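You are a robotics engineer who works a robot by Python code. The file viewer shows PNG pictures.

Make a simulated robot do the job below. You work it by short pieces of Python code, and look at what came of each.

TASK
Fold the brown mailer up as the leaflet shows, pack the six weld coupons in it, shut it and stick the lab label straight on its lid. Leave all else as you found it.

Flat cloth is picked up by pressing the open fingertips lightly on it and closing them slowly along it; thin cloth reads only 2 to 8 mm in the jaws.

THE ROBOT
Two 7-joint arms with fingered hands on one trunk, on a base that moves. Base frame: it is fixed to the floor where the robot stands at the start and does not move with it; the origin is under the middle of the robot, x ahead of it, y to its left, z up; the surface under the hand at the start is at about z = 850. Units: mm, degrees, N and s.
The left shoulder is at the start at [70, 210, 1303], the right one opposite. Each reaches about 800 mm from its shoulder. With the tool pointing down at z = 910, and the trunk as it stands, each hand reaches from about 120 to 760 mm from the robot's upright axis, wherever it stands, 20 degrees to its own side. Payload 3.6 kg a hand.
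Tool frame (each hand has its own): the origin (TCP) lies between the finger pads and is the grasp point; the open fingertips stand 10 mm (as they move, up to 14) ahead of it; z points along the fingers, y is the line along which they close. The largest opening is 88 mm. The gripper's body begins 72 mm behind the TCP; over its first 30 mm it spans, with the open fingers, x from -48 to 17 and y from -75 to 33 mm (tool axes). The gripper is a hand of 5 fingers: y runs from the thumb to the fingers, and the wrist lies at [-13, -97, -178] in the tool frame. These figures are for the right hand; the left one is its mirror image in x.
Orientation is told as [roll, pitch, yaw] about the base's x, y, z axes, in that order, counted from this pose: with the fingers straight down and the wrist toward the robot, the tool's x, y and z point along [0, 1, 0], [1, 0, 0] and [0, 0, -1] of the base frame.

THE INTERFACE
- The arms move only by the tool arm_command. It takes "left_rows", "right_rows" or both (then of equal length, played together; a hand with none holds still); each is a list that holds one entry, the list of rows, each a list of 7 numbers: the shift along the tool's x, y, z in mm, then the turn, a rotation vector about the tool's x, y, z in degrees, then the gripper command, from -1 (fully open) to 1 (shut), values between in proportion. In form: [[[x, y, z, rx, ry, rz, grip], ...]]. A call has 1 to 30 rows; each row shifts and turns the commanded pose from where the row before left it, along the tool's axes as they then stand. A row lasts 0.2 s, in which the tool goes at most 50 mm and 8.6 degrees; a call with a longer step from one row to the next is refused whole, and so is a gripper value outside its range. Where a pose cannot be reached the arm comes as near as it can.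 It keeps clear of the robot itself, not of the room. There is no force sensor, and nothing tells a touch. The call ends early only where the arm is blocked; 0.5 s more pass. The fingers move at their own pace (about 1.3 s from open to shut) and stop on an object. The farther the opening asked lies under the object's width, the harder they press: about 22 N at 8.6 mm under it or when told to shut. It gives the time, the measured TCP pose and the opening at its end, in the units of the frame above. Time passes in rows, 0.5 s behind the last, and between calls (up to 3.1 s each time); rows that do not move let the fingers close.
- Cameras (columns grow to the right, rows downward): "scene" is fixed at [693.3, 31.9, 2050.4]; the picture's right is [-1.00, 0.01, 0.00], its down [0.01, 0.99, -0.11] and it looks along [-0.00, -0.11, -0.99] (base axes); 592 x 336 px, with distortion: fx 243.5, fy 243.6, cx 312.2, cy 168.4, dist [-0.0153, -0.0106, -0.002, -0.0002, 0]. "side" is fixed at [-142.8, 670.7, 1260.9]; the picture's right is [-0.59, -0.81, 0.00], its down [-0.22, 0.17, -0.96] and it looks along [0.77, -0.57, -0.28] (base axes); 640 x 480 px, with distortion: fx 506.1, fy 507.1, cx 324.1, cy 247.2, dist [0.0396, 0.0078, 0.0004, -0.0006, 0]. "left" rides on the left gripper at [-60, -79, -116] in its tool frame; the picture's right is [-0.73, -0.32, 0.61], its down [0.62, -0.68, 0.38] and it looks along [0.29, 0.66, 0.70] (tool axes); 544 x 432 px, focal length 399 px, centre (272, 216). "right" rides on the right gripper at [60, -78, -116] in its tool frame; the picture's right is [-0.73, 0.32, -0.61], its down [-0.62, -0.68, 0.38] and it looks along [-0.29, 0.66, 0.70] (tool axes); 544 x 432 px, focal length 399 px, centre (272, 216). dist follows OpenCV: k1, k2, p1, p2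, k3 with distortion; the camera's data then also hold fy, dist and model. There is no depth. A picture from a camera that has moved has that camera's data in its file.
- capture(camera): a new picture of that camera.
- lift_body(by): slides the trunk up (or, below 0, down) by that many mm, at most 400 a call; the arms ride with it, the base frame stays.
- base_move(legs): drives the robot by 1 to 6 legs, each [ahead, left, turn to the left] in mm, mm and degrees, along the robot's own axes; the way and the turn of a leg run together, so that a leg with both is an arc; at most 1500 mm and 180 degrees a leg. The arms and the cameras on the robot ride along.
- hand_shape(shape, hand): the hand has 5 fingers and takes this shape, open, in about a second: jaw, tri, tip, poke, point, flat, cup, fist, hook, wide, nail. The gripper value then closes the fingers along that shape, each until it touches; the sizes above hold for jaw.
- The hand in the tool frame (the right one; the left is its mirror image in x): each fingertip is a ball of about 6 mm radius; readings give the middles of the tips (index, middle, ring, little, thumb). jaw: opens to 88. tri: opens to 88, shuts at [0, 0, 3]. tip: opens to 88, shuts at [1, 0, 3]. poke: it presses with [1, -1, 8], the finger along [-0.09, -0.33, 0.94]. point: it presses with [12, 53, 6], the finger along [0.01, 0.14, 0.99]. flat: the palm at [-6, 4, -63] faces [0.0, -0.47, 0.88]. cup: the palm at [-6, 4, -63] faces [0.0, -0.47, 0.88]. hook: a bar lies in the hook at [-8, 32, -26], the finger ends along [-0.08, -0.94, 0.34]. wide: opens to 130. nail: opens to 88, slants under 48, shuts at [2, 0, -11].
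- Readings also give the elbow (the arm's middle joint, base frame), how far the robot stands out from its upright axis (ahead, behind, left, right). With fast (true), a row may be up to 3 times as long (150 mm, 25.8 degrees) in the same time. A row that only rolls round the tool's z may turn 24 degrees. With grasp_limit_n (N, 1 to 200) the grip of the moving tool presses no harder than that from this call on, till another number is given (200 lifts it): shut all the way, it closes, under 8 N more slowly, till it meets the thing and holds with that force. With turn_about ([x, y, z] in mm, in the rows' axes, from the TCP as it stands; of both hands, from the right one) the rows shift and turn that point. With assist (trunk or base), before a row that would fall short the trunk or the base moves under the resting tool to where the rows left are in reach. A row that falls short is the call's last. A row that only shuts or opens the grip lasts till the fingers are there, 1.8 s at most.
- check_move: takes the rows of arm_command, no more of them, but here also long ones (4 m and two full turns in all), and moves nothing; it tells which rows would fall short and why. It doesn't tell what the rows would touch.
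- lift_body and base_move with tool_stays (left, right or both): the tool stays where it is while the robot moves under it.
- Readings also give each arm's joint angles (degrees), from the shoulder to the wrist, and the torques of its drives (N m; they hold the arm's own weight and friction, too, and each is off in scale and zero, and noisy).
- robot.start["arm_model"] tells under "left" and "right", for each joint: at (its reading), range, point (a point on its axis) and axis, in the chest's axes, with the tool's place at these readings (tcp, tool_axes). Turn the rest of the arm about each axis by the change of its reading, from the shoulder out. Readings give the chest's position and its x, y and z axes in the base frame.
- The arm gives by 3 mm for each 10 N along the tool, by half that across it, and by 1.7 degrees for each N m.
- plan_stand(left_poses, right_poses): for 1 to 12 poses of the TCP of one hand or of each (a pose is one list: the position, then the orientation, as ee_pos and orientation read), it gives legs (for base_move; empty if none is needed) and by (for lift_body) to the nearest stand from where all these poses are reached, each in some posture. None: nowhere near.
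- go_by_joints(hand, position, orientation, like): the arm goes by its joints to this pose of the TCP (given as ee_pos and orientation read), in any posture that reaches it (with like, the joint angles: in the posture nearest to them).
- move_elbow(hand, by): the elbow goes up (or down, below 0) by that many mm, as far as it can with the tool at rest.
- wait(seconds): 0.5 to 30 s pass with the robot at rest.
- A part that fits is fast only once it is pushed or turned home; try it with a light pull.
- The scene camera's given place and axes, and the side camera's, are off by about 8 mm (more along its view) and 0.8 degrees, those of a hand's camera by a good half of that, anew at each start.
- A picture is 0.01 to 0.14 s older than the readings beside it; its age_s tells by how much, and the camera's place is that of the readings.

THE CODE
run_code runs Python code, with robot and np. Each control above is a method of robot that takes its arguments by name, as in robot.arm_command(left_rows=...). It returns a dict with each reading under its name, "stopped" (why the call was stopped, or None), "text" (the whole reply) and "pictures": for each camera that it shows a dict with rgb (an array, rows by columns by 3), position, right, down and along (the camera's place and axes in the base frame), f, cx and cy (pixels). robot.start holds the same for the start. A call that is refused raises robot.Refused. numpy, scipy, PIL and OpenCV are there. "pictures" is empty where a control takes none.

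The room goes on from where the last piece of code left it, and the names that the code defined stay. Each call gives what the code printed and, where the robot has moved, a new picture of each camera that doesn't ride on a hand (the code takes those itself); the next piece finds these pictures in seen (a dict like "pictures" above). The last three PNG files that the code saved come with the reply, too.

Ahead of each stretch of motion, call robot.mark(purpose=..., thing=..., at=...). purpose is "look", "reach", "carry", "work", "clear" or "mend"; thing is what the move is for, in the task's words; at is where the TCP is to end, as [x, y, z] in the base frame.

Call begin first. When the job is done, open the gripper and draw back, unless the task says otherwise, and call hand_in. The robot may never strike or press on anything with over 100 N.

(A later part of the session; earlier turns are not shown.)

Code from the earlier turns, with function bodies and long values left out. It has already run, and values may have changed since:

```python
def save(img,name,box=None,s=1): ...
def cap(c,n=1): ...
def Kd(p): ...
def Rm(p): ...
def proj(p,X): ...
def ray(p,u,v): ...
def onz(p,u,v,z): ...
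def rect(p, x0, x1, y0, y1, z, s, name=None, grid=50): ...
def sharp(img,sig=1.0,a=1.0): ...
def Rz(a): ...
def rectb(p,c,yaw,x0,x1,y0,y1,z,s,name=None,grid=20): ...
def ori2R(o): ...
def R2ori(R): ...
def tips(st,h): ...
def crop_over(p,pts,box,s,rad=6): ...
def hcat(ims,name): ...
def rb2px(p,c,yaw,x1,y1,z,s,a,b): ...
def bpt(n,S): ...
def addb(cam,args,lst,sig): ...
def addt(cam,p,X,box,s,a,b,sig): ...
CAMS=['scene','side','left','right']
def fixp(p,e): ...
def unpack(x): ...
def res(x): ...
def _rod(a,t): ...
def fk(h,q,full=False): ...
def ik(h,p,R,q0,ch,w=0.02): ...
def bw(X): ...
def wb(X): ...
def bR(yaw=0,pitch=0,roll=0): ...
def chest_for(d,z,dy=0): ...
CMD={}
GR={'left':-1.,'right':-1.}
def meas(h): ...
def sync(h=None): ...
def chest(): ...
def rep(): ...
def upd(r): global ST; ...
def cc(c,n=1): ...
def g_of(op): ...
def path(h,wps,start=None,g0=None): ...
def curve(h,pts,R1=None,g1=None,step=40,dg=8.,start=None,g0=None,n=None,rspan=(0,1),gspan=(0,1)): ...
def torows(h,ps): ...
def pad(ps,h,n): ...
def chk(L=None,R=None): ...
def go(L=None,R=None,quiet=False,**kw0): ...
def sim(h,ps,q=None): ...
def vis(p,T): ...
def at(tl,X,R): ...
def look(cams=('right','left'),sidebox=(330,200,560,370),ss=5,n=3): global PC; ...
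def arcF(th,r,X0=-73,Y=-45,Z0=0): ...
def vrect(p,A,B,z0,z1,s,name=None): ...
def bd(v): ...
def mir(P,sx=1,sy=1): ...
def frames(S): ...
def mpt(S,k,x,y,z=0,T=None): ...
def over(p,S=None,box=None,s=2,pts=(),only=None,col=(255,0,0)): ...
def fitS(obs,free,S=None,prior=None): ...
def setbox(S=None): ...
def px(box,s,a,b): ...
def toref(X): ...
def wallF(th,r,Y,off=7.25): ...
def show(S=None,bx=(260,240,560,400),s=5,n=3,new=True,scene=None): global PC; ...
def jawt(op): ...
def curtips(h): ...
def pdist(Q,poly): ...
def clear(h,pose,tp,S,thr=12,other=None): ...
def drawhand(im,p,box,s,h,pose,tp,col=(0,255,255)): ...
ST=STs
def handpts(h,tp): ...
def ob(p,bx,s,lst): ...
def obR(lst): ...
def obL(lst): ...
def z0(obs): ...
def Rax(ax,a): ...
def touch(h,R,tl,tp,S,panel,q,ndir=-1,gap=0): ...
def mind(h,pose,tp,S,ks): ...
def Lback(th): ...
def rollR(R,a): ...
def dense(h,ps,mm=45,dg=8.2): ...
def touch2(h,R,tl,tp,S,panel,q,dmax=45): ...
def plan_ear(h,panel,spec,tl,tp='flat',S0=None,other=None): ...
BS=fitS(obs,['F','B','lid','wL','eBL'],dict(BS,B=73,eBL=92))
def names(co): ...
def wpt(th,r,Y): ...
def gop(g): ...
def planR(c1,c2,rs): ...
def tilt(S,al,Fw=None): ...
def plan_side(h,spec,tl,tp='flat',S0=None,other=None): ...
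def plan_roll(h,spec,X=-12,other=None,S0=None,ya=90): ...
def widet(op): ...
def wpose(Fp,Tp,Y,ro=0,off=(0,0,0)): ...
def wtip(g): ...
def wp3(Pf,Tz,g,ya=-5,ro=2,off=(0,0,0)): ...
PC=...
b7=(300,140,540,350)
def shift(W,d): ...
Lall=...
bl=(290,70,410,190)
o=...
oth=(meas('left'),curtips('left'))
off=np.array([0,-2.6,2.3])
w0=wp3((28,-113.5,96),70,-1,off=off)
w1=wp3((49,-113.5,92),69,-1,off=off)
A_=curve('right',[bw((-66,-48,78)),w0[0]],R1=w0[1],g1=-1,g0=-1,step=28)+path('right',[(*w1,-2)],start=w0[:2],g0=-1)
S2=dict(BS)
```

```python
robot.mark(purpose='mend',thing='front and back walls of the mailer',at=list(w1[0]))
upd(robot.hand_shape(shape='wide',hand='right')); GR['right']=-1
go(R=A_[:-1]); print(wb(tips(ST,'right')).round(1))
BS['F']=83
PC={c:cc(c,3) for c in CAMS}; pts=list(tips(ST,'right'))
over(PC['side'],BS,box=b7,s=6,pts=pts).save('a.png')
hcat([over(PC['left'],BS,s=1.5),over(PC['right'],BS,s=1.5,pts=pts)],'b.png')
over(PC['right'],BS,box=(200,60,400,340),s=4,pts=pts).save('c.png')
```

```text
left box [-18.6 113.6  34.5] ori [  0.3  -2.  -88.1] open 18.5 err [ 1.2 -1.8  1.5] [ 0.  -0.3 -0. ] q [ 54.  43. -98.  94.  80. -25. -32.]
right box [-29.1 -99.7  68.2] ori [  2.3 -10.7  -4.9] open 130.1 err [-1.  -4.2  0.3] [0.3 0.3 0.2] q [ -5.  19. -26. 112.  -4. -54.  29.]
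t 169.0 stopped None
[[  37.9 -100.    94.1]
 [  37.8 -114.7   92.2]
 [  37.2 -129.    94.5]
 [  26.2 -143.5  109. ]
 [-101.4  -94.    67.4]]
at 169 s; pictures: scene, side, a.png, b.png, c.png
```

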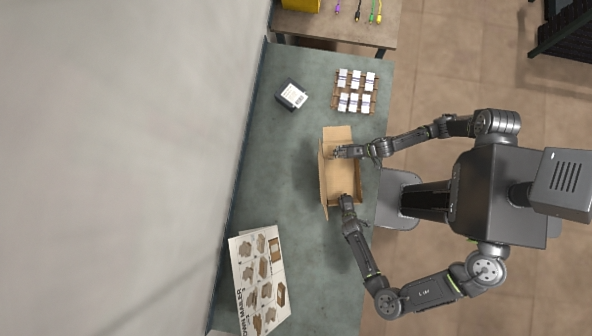

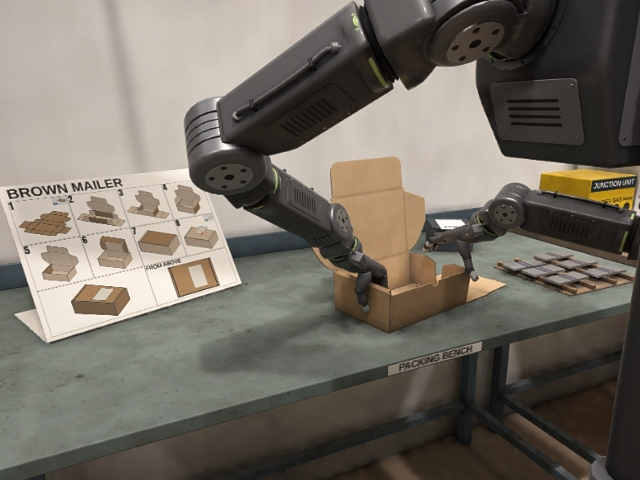

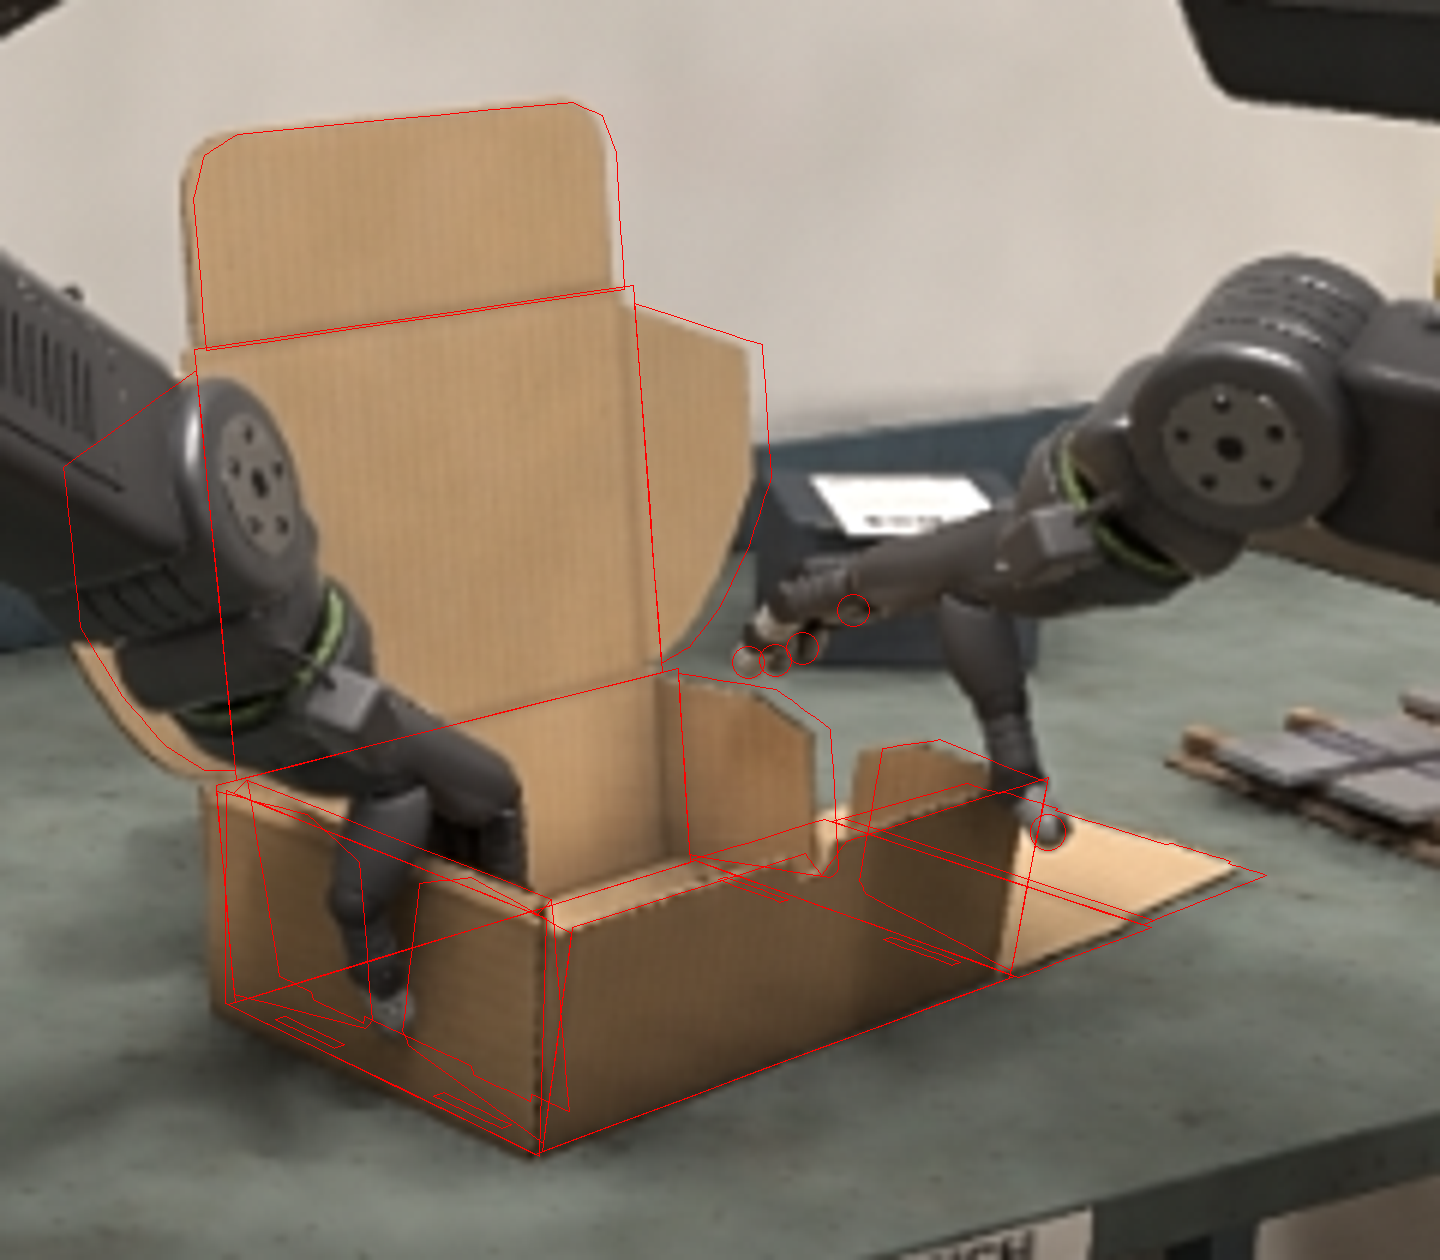

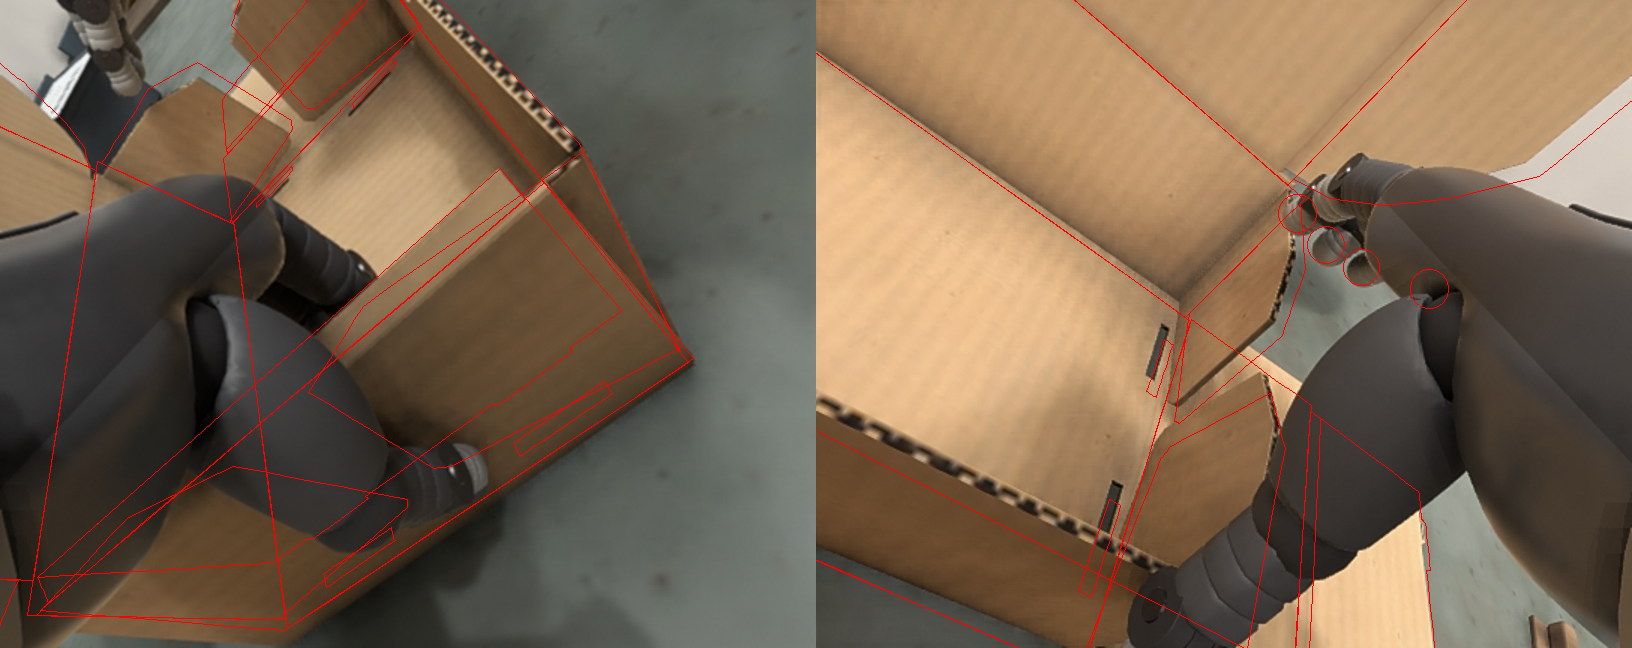

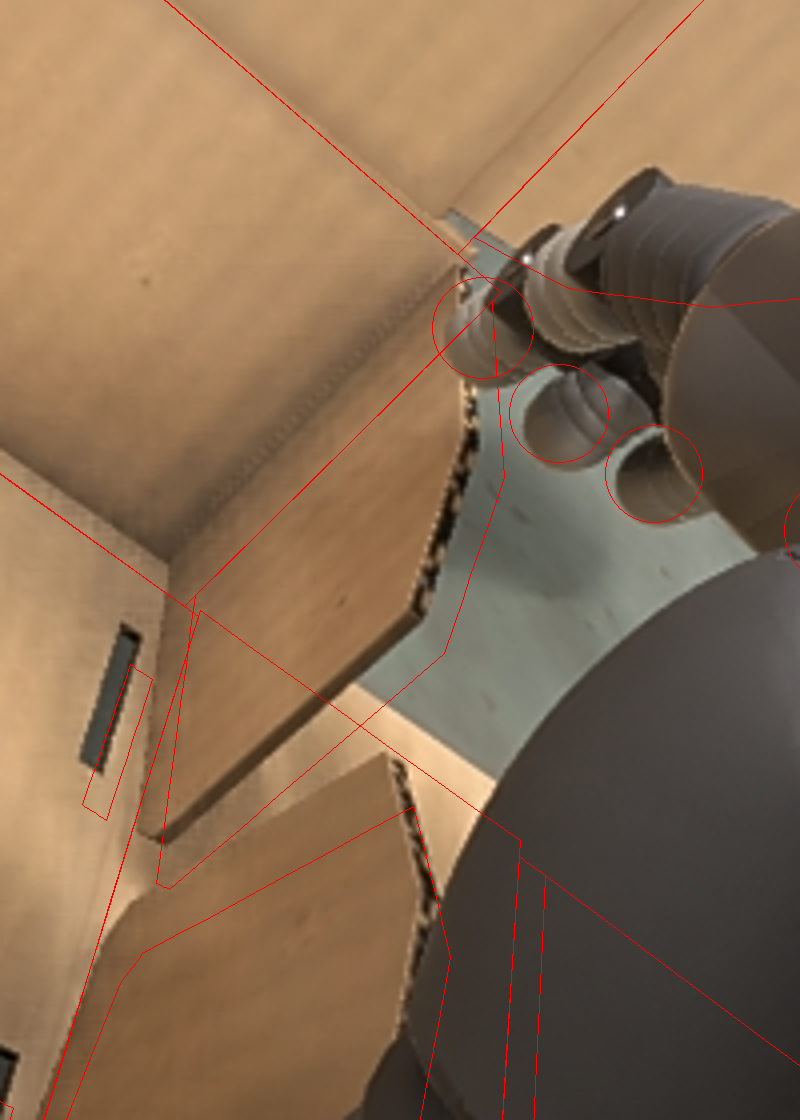

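```python
b7=(300,140,540,350)
o=z0(ob(PC['right'],(200,60,400,340),4,[('base',(75.5,-115),170,563),('base',(55.5,-111.2),131,629),('base',(24.5,-111.2),91,768),('eBR',(80,-186.7),152,836),('eBR',(135.7,-186.7),421,612),('eFR',(-135.7,-186.7),396,757),('B',(153,-115),476,250)])+ob(PC['side'],b7,6,[('base',(-75.5,-115),997,973),('iR',(-70.6,-278.5),1237,867),('oL',(-77,118),535,1158),('oL',(77,118),212,1012),('wR',(271.5,-175.3),746,350)]))
S1=fitS(o,['x','y','yaw','B','F','eBR','eFR'])
show(S1,b7,5,scene=(240,60,420,220))
```

```text
{'x': np.float64(28.6), 'y': np.float64(-36.5), 'yaw': np.float64(13.3), 'B': np.float64(83.2), 'F': np.float64(90.5), 'eBR': np.float64(87.5), 'eFR': np.float64(83.4)} res [ 0.3  0.1 -0.1 -0.3 -0.6 -0.7 -0.7  3.5  0.3 -0.4  0.  -0.   0.9  0.1 -0.9 -0.2 -0.  -0.1  0.7 -0.3  0.4 -0.8 -0.7 -1.1]
at 169 s; pictures: a.png, b.png, c.png
```

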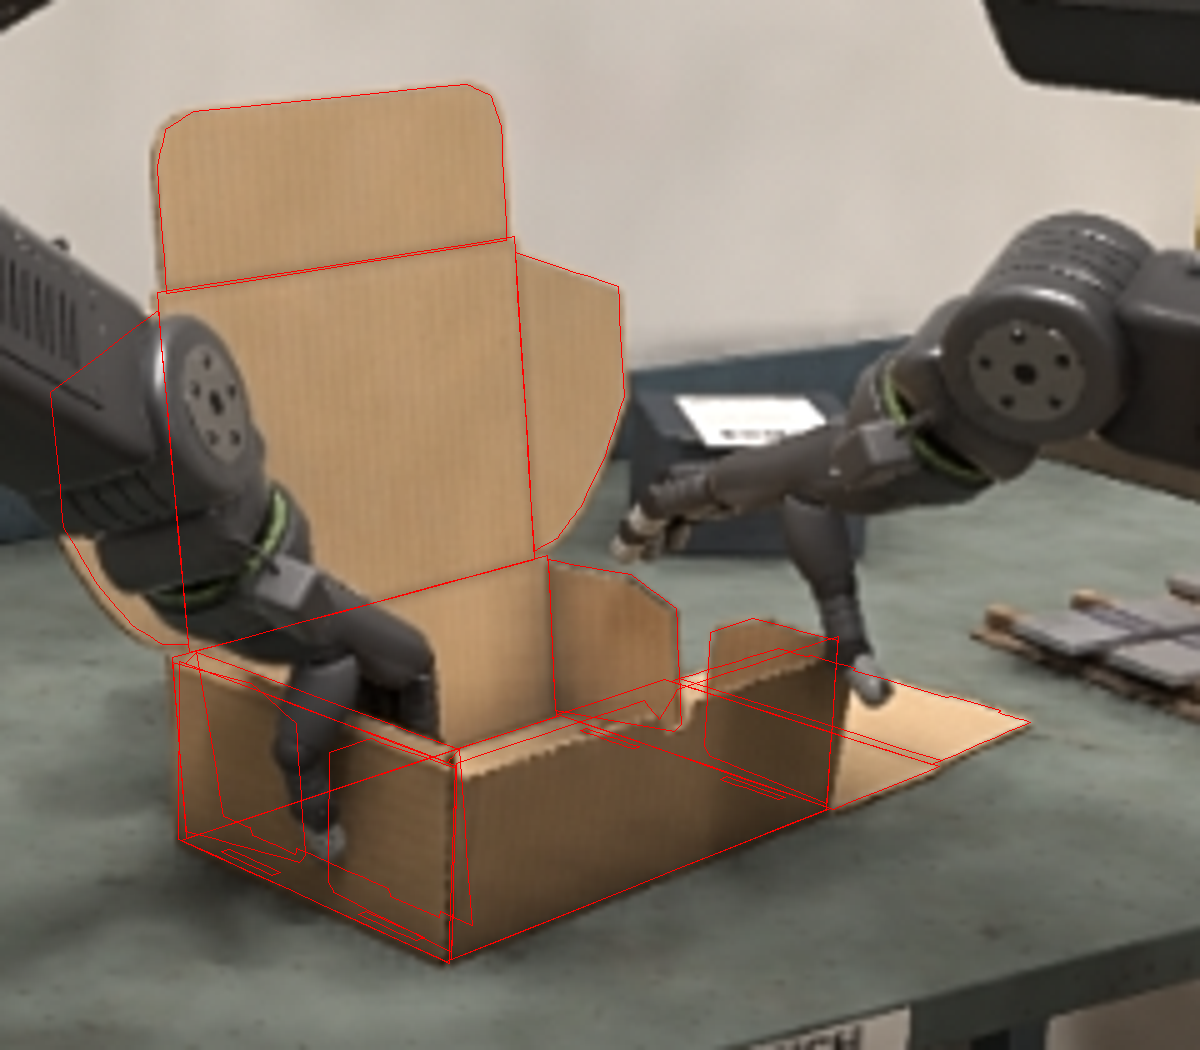

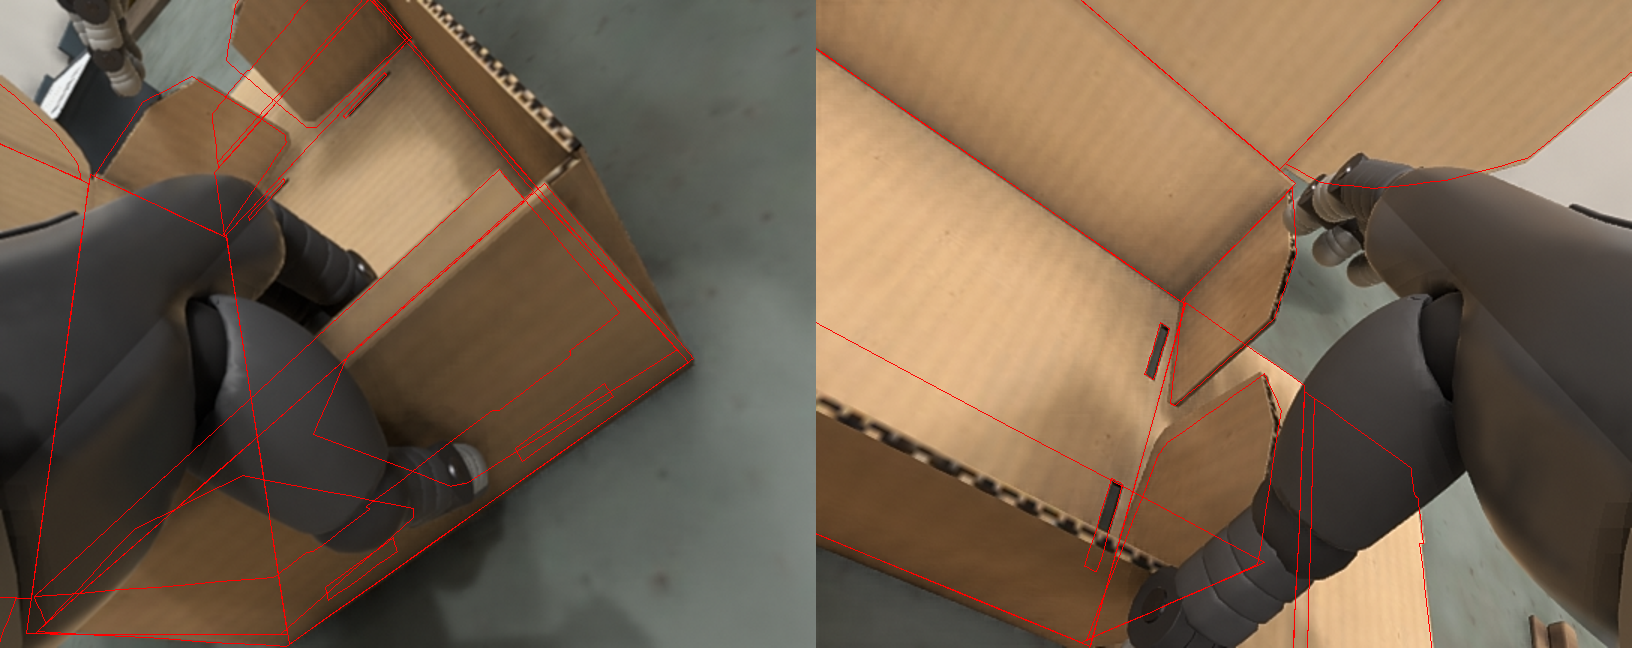

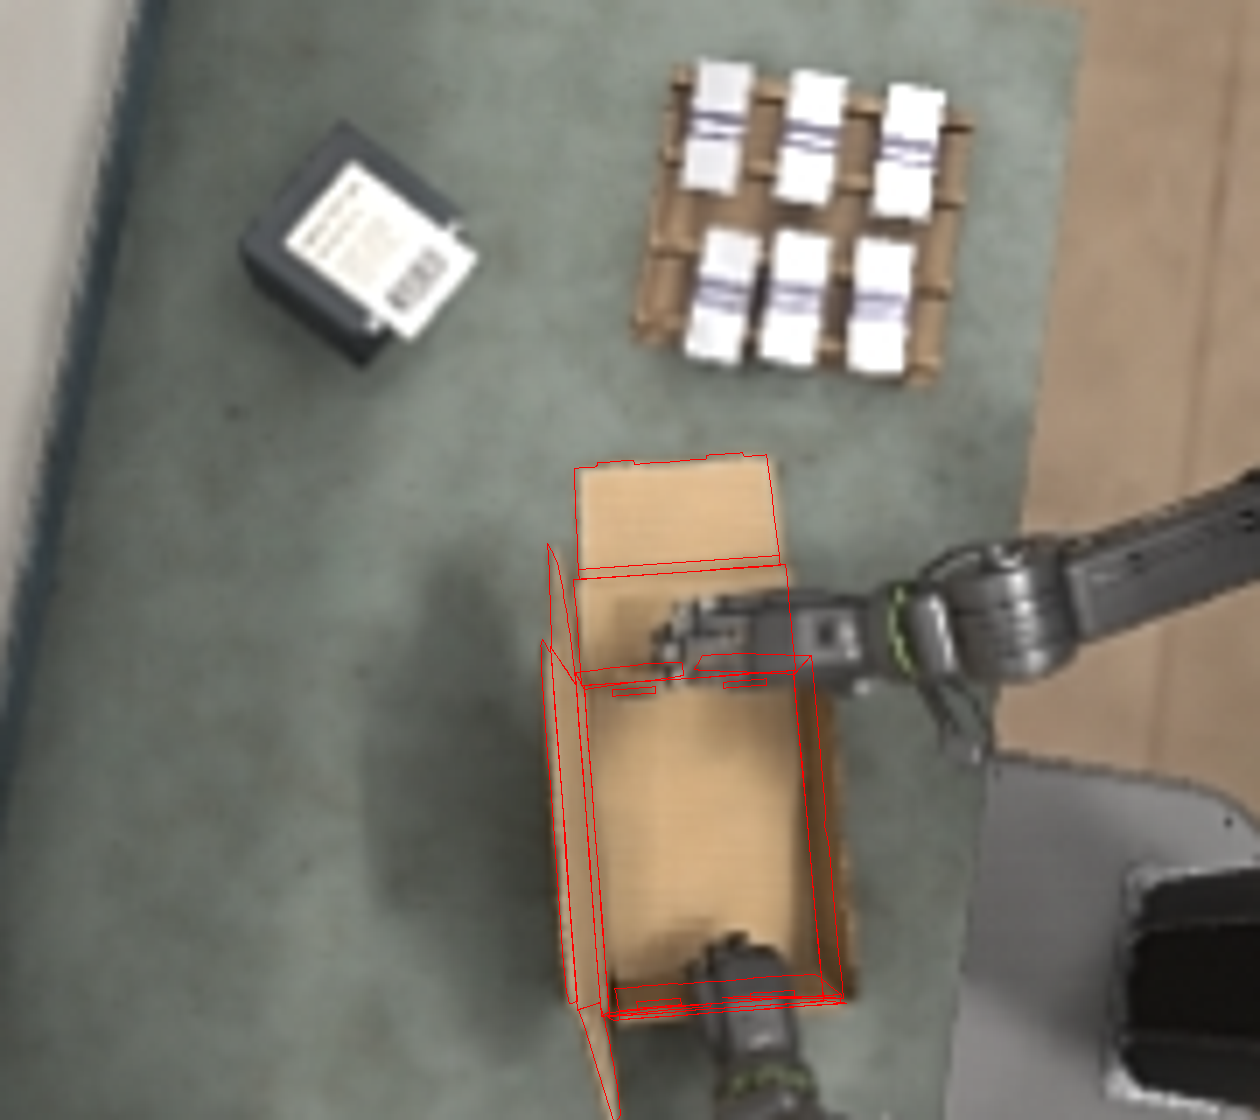

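```python
o2=o+z0(obL([('F',(-153,115),583,148),('base',(-75.5,118),692,360)]))+z0(obR([('eFR',(-148.5,-162.5),1279,400)]))[:0]
S1=fitS(o2,['x','y','yaw','B','F','eBR','eFR'])
show(S1,b7,5,new=False)
```

```text
{'x': np.float64(27.8), 'y': np.float64(-36.0), 'yaw': np.float64(13.1), 'B': np.float64(82.8), 'F': np.float64(83.2), 'eBR': np.float64(87.2), 'eFR': np.float64(87.9)} res [-0.5  0.6 -1.1  0.3 -1.8 -0.  -0.9  4.2  0.4 -0.4  0.9 -2.1  0.2  0.1 -0.7  0.   0.3  0.1  0.6 -0.1  0.4 -0.7 -0.9 -1.  -1.1 -2.3  0.2  2.4]
at 169 s; pictures: a.png, b.png
```

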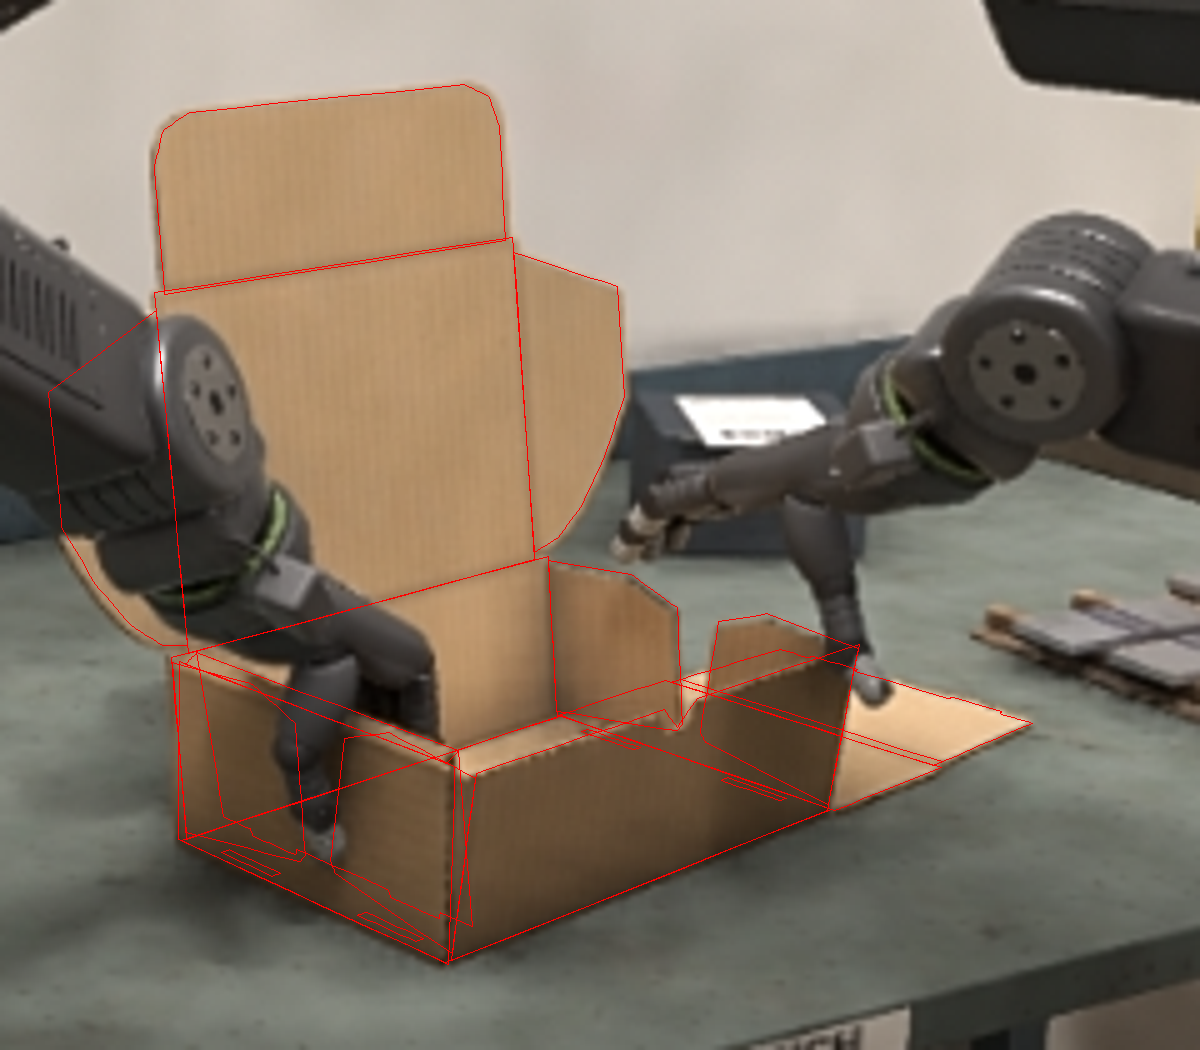

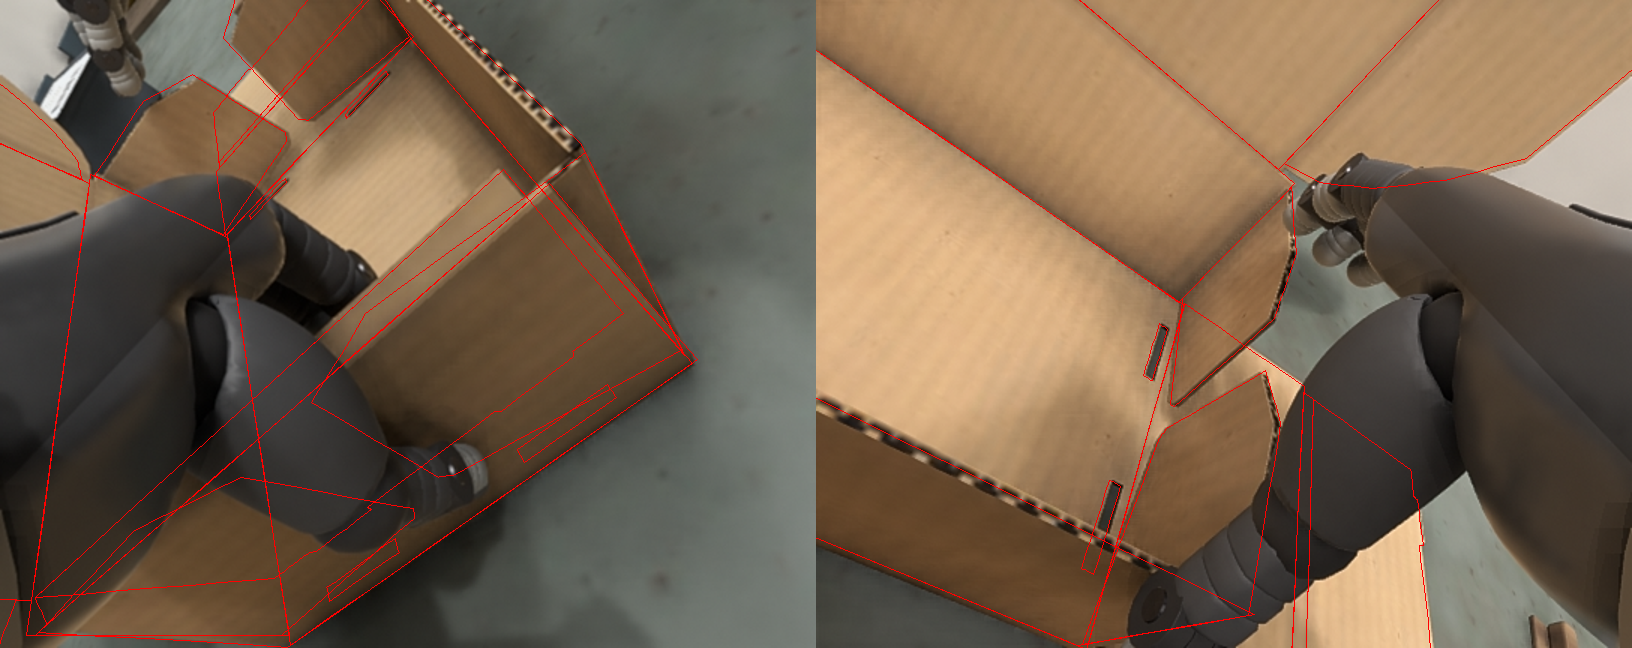

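```python
BS.update(S1); setbox(); rep()
print('R tips',[wb(t).round(1) for t in tips(ST,'right')])
print('L tips',[wb(t).round(1) for t in tips(ST,'left')])
for yy in (115,130,140,149.3,155,162.5):
    print(yy, wb(mpt(BS,'eBR',151-2.5*(yy-115)/47.5,-yy)).round(1))
oR_=wb(meas('right')[0])-wb(CMD['right'][0]); print(oR_)
w1=wp3((49,-116.5,91),69,-1,off=oR_)
S2=dict(BS); S2['F']=89
print(clear('right',(w1[0]+bd(oR_),w1[1]),widet(130),S2,10,other=(meas('left'),jawt(18))))
Rr=path('right',[(*w1,-3)])
chk(None,Rr)
```

```text
left box [-18.3 111.   34.5] ori [  0.3  -2.  -89.8] open 18.5 err [ 1.1 -1.8  1.5] [ 0.  -0.3 -0. ] q [ 54.  43. -98.  94.  80. -25. -32.]
right box [ -35.2 -101.8   68.2] ori [  2.3 -10.7  -6.6] open 130.1 err [-1.2 -4.2  0.3] [0.3 0.3 0.2] q [ -5.  19. -26. 112.  -4. -54.  29.]
t 169.0 stopped None
R tips [array([  31.8, -104.1,   94.1]), array([  31.2, -118.8,   92.2]), array([  30.2, -133.1,   94.5]), array([  18.7, -147.3,  109. ]), array([-107.3,  -93.9,   67.4])]
L tips [array([-22.3,  96.9,  31.6]), array([-9.5, 96.9, 33.1]), array([ 4.4, 97.1, 36.5]), array([ 18.4, 100.8,  45.7]), array([-17.6, 126.5,  31.8])]
115 [  85.  -115.    76.2]
130 [  70.  -115.7   77.2]
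140 [  60.  -116.2   78. ]
149.3 [  50.7 -116.6   78.7]
155 [  45.  -116.9   79.1]
162.5 [  37.6 -117.3   79.6]
[-1.2 -4.2  0.3]
pitch -9.9 thumb [-89.8 -95.2  69.1]
F:thumb2 6,thumb1 9 | eBR:middle2 5
3 rows: every row is in reach
right fingertips at the last pose, as now bent (base frame): [[616.0, -152.0, 945.0], [616.0, -167.0, 943.0], [616.0, -181.0, 946.0], [606.0, -196.0, 961.0], [476.0, -153.0, 921.0]]
at 169 s; pictures: scene, side
```

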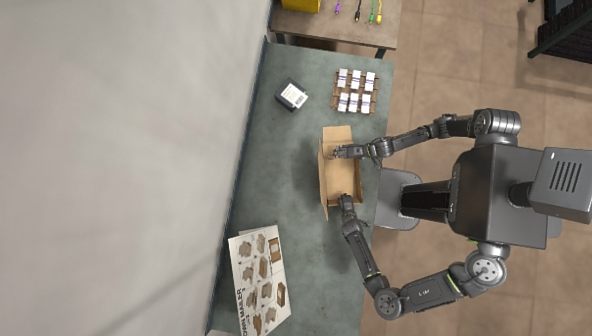

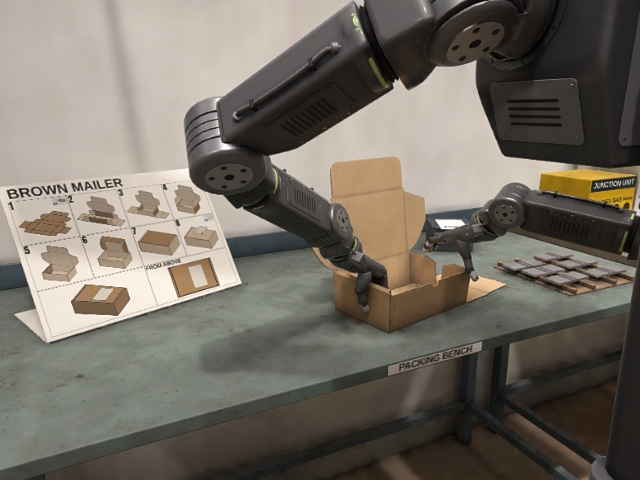

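```python
robot.mark(purpose='work',thing='brown mailer: front and back wall upright',at=w1[0].round().tolist())
go(None,Rr)
print('R tips',[wb(t).round(1) for t in tips(ST,'right')])
show(BS,b7,5)
over(PC['right'],BS,box=(200,60,400,340),s=4,pts=tips(ST,'right')).save('c.png')
```

```text
left box [-17.1 112.1  34.6] ori [  0.3  -2.  -89.5] open 18.0 err [ 2.4 -0.8  1.6] [ 0.  -0.3  0.3] q [ 54.  43. -98.  94.  80. -25. -32.]
right box [ -18.6 -100.6   70.2] ori [ 2.2 -9.6 -4.7] open 130.0 err [-1.7 -3.7  2. ] [0.2 0.3 0.3] q [ -1.  19. -26. 108.  -1. -55.  27.]
t 170.1 stopped None
R tips [array([  49. , -100.7,   94.8]), array([  48.8, -115.4,   92.9]), array([  48.4, -129.7,   95.2]), array([  37.7, -144.3,  109.9]), array([-90.9, -95.7,  71.9])]
at 170 s; pictures: scene, side, a.png, b.png, c.png
```

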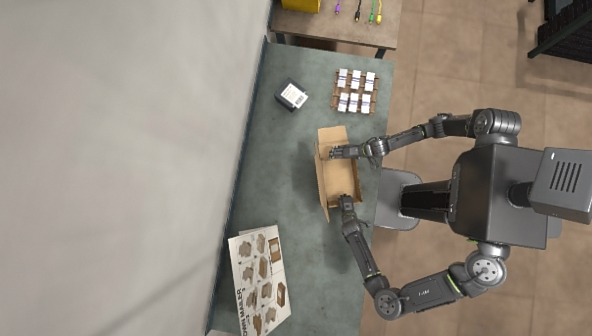

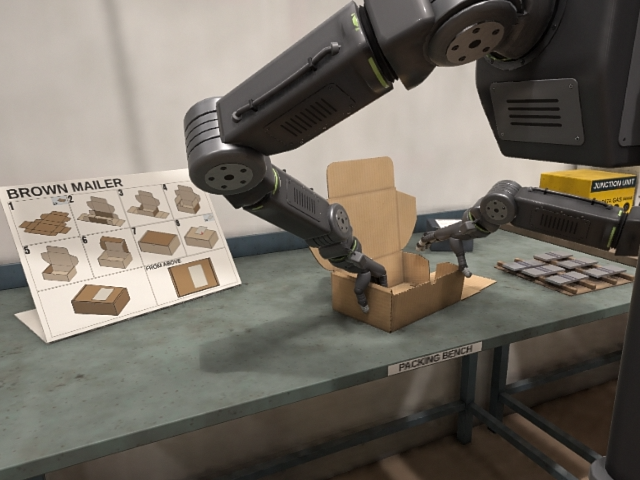

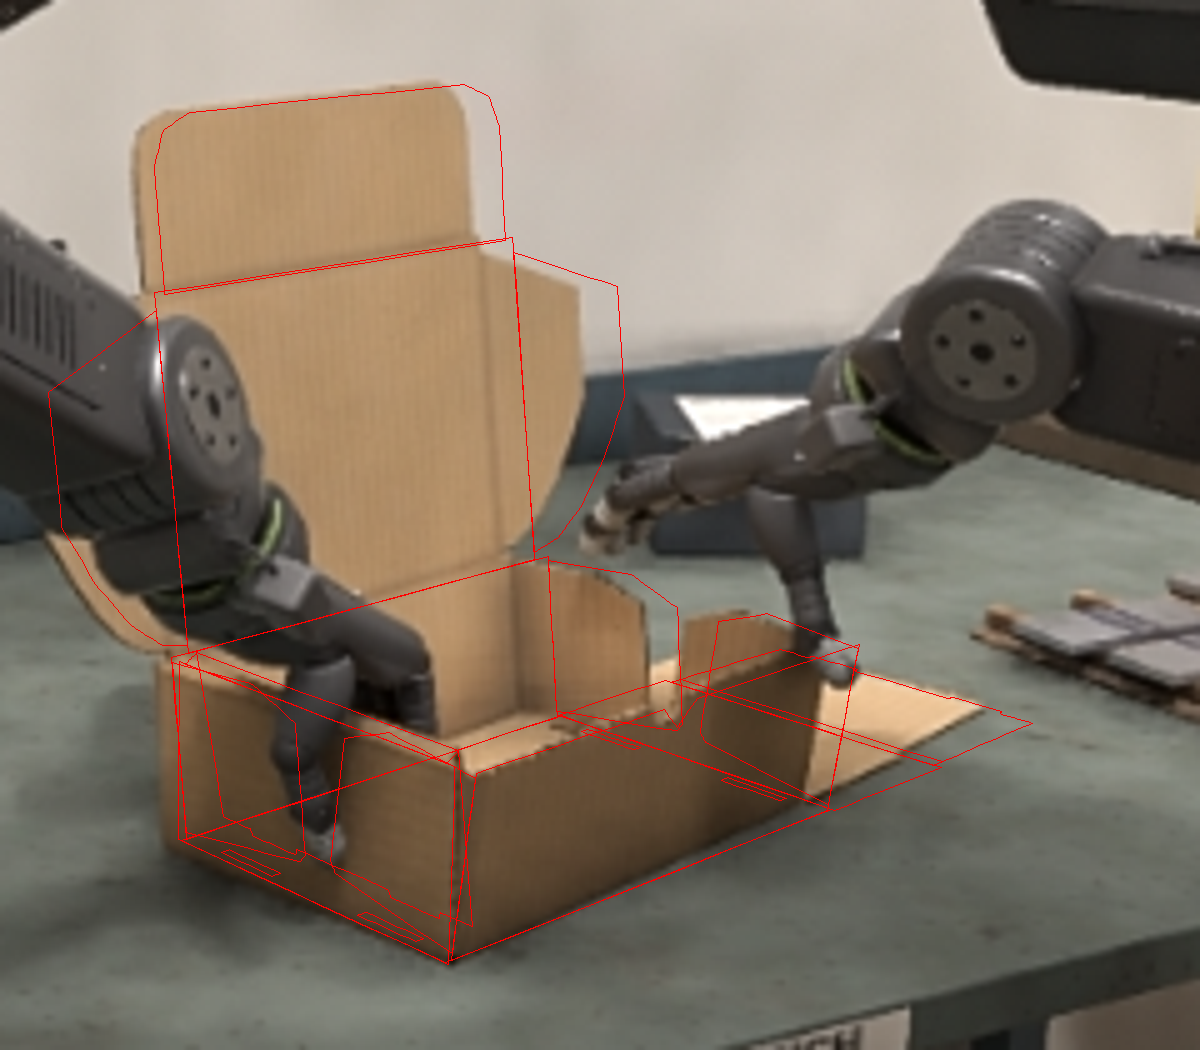

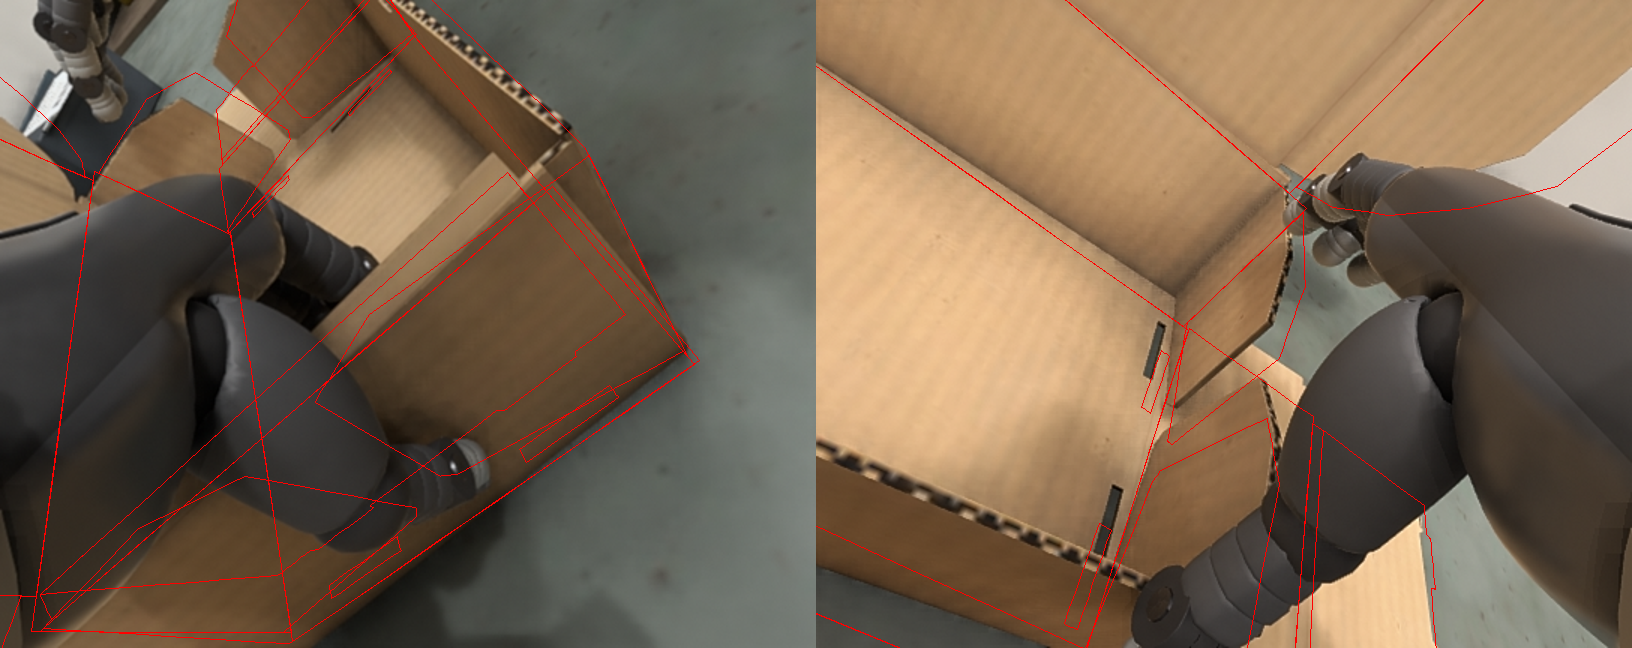

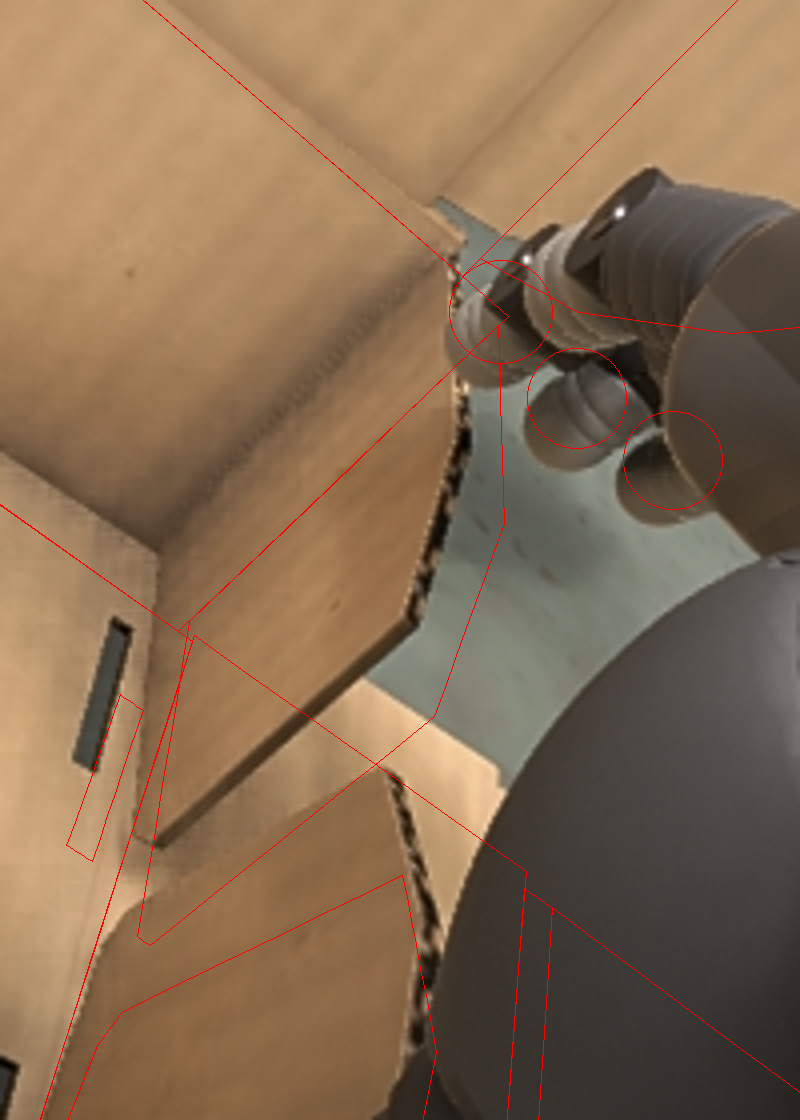

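```python
o=z0(ob(PC['right'],(200,60,400,340),4,[('base',(75.5,-115),160,550),('base',(55.5,-111.2),121,624),('base',(24.5,-111.2),83,766),('eBR',(80,-186.7),150,842),('eBR',(135.7,-186.7),413,622),('eFR',(-135.7,-186.7),388,768),('B',(153,-115),463,245)])+ob(PC['side'],b7,5,[('base',(-75.5,-115),806,795),('iR',(-70.6,-278.5),985,708),('oL',(-77,118),449,965),('oL',(77,118),163,848),('wR',(271.5,-175.3),579,288)])+obL([('F',(-153,115),570,130),('base',(-75.5,118),686,351)]))
S1=fitS(o,['x','y','yaw','B','F','eBR','eFR'])
BS.update(S1); setbox()
print('R tips',[wb(t).round(1) for t in tips(ST,'right')])
print('L tips',[wb(t).round(1) for t in tips(ST,'left')])
over(PC['side'],BS,box=(400,220,500,310),s=12,pts=tips(ST,'right')).save('a.png')
over(PC['right'],BS,box=(140,280,360,432),s=5,pts=tips(ST,'right')).save('b.png')
over(PC['scene'],BS,box=(290,110,390,230),s=9,pts=tips(ST,'right')).save('c.png')
```

```text
{'x': np.float64(34.3), 'y': np.float64(-33.0), 'yaw': np.float64(17.1), 'B': np.float64(83.8), 'F': np.float64(83.7), 'eBR': np.float64(88.5), 'eFR': np.float64(90.1)} res [ 1.5  0.5  1.3 -0.6  1.   0.1 -2.3  3.5  0.7 -0.3  0.8 -4.9  4.  -2.2 -0.7  0.7 -0.  -0.2  1.9 -0.6  1.2 -0.7  0.2 -0.9  1.1  2.3  1.3 -0.3]
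R tips [array([  34.8, -104.8,   94.8]), array([  33.6, -119.5,   92.9]), array([  32.2, -133.7,   95.2]), array([  20.5, -147.5,  109.9]), array([-104.4,  -90.1,   71.9])]
L tips [array([-23.4,  98.4,  32.4]), array([-8.4, 98.6, 34.2]), array([ 6.4, 97.9, 36.7]), array([18.7, 98.9, 46.3]), array([-17.4, 126. ,  33.5])]
at 170 s; pictures: a.png, b.png, c.png
```

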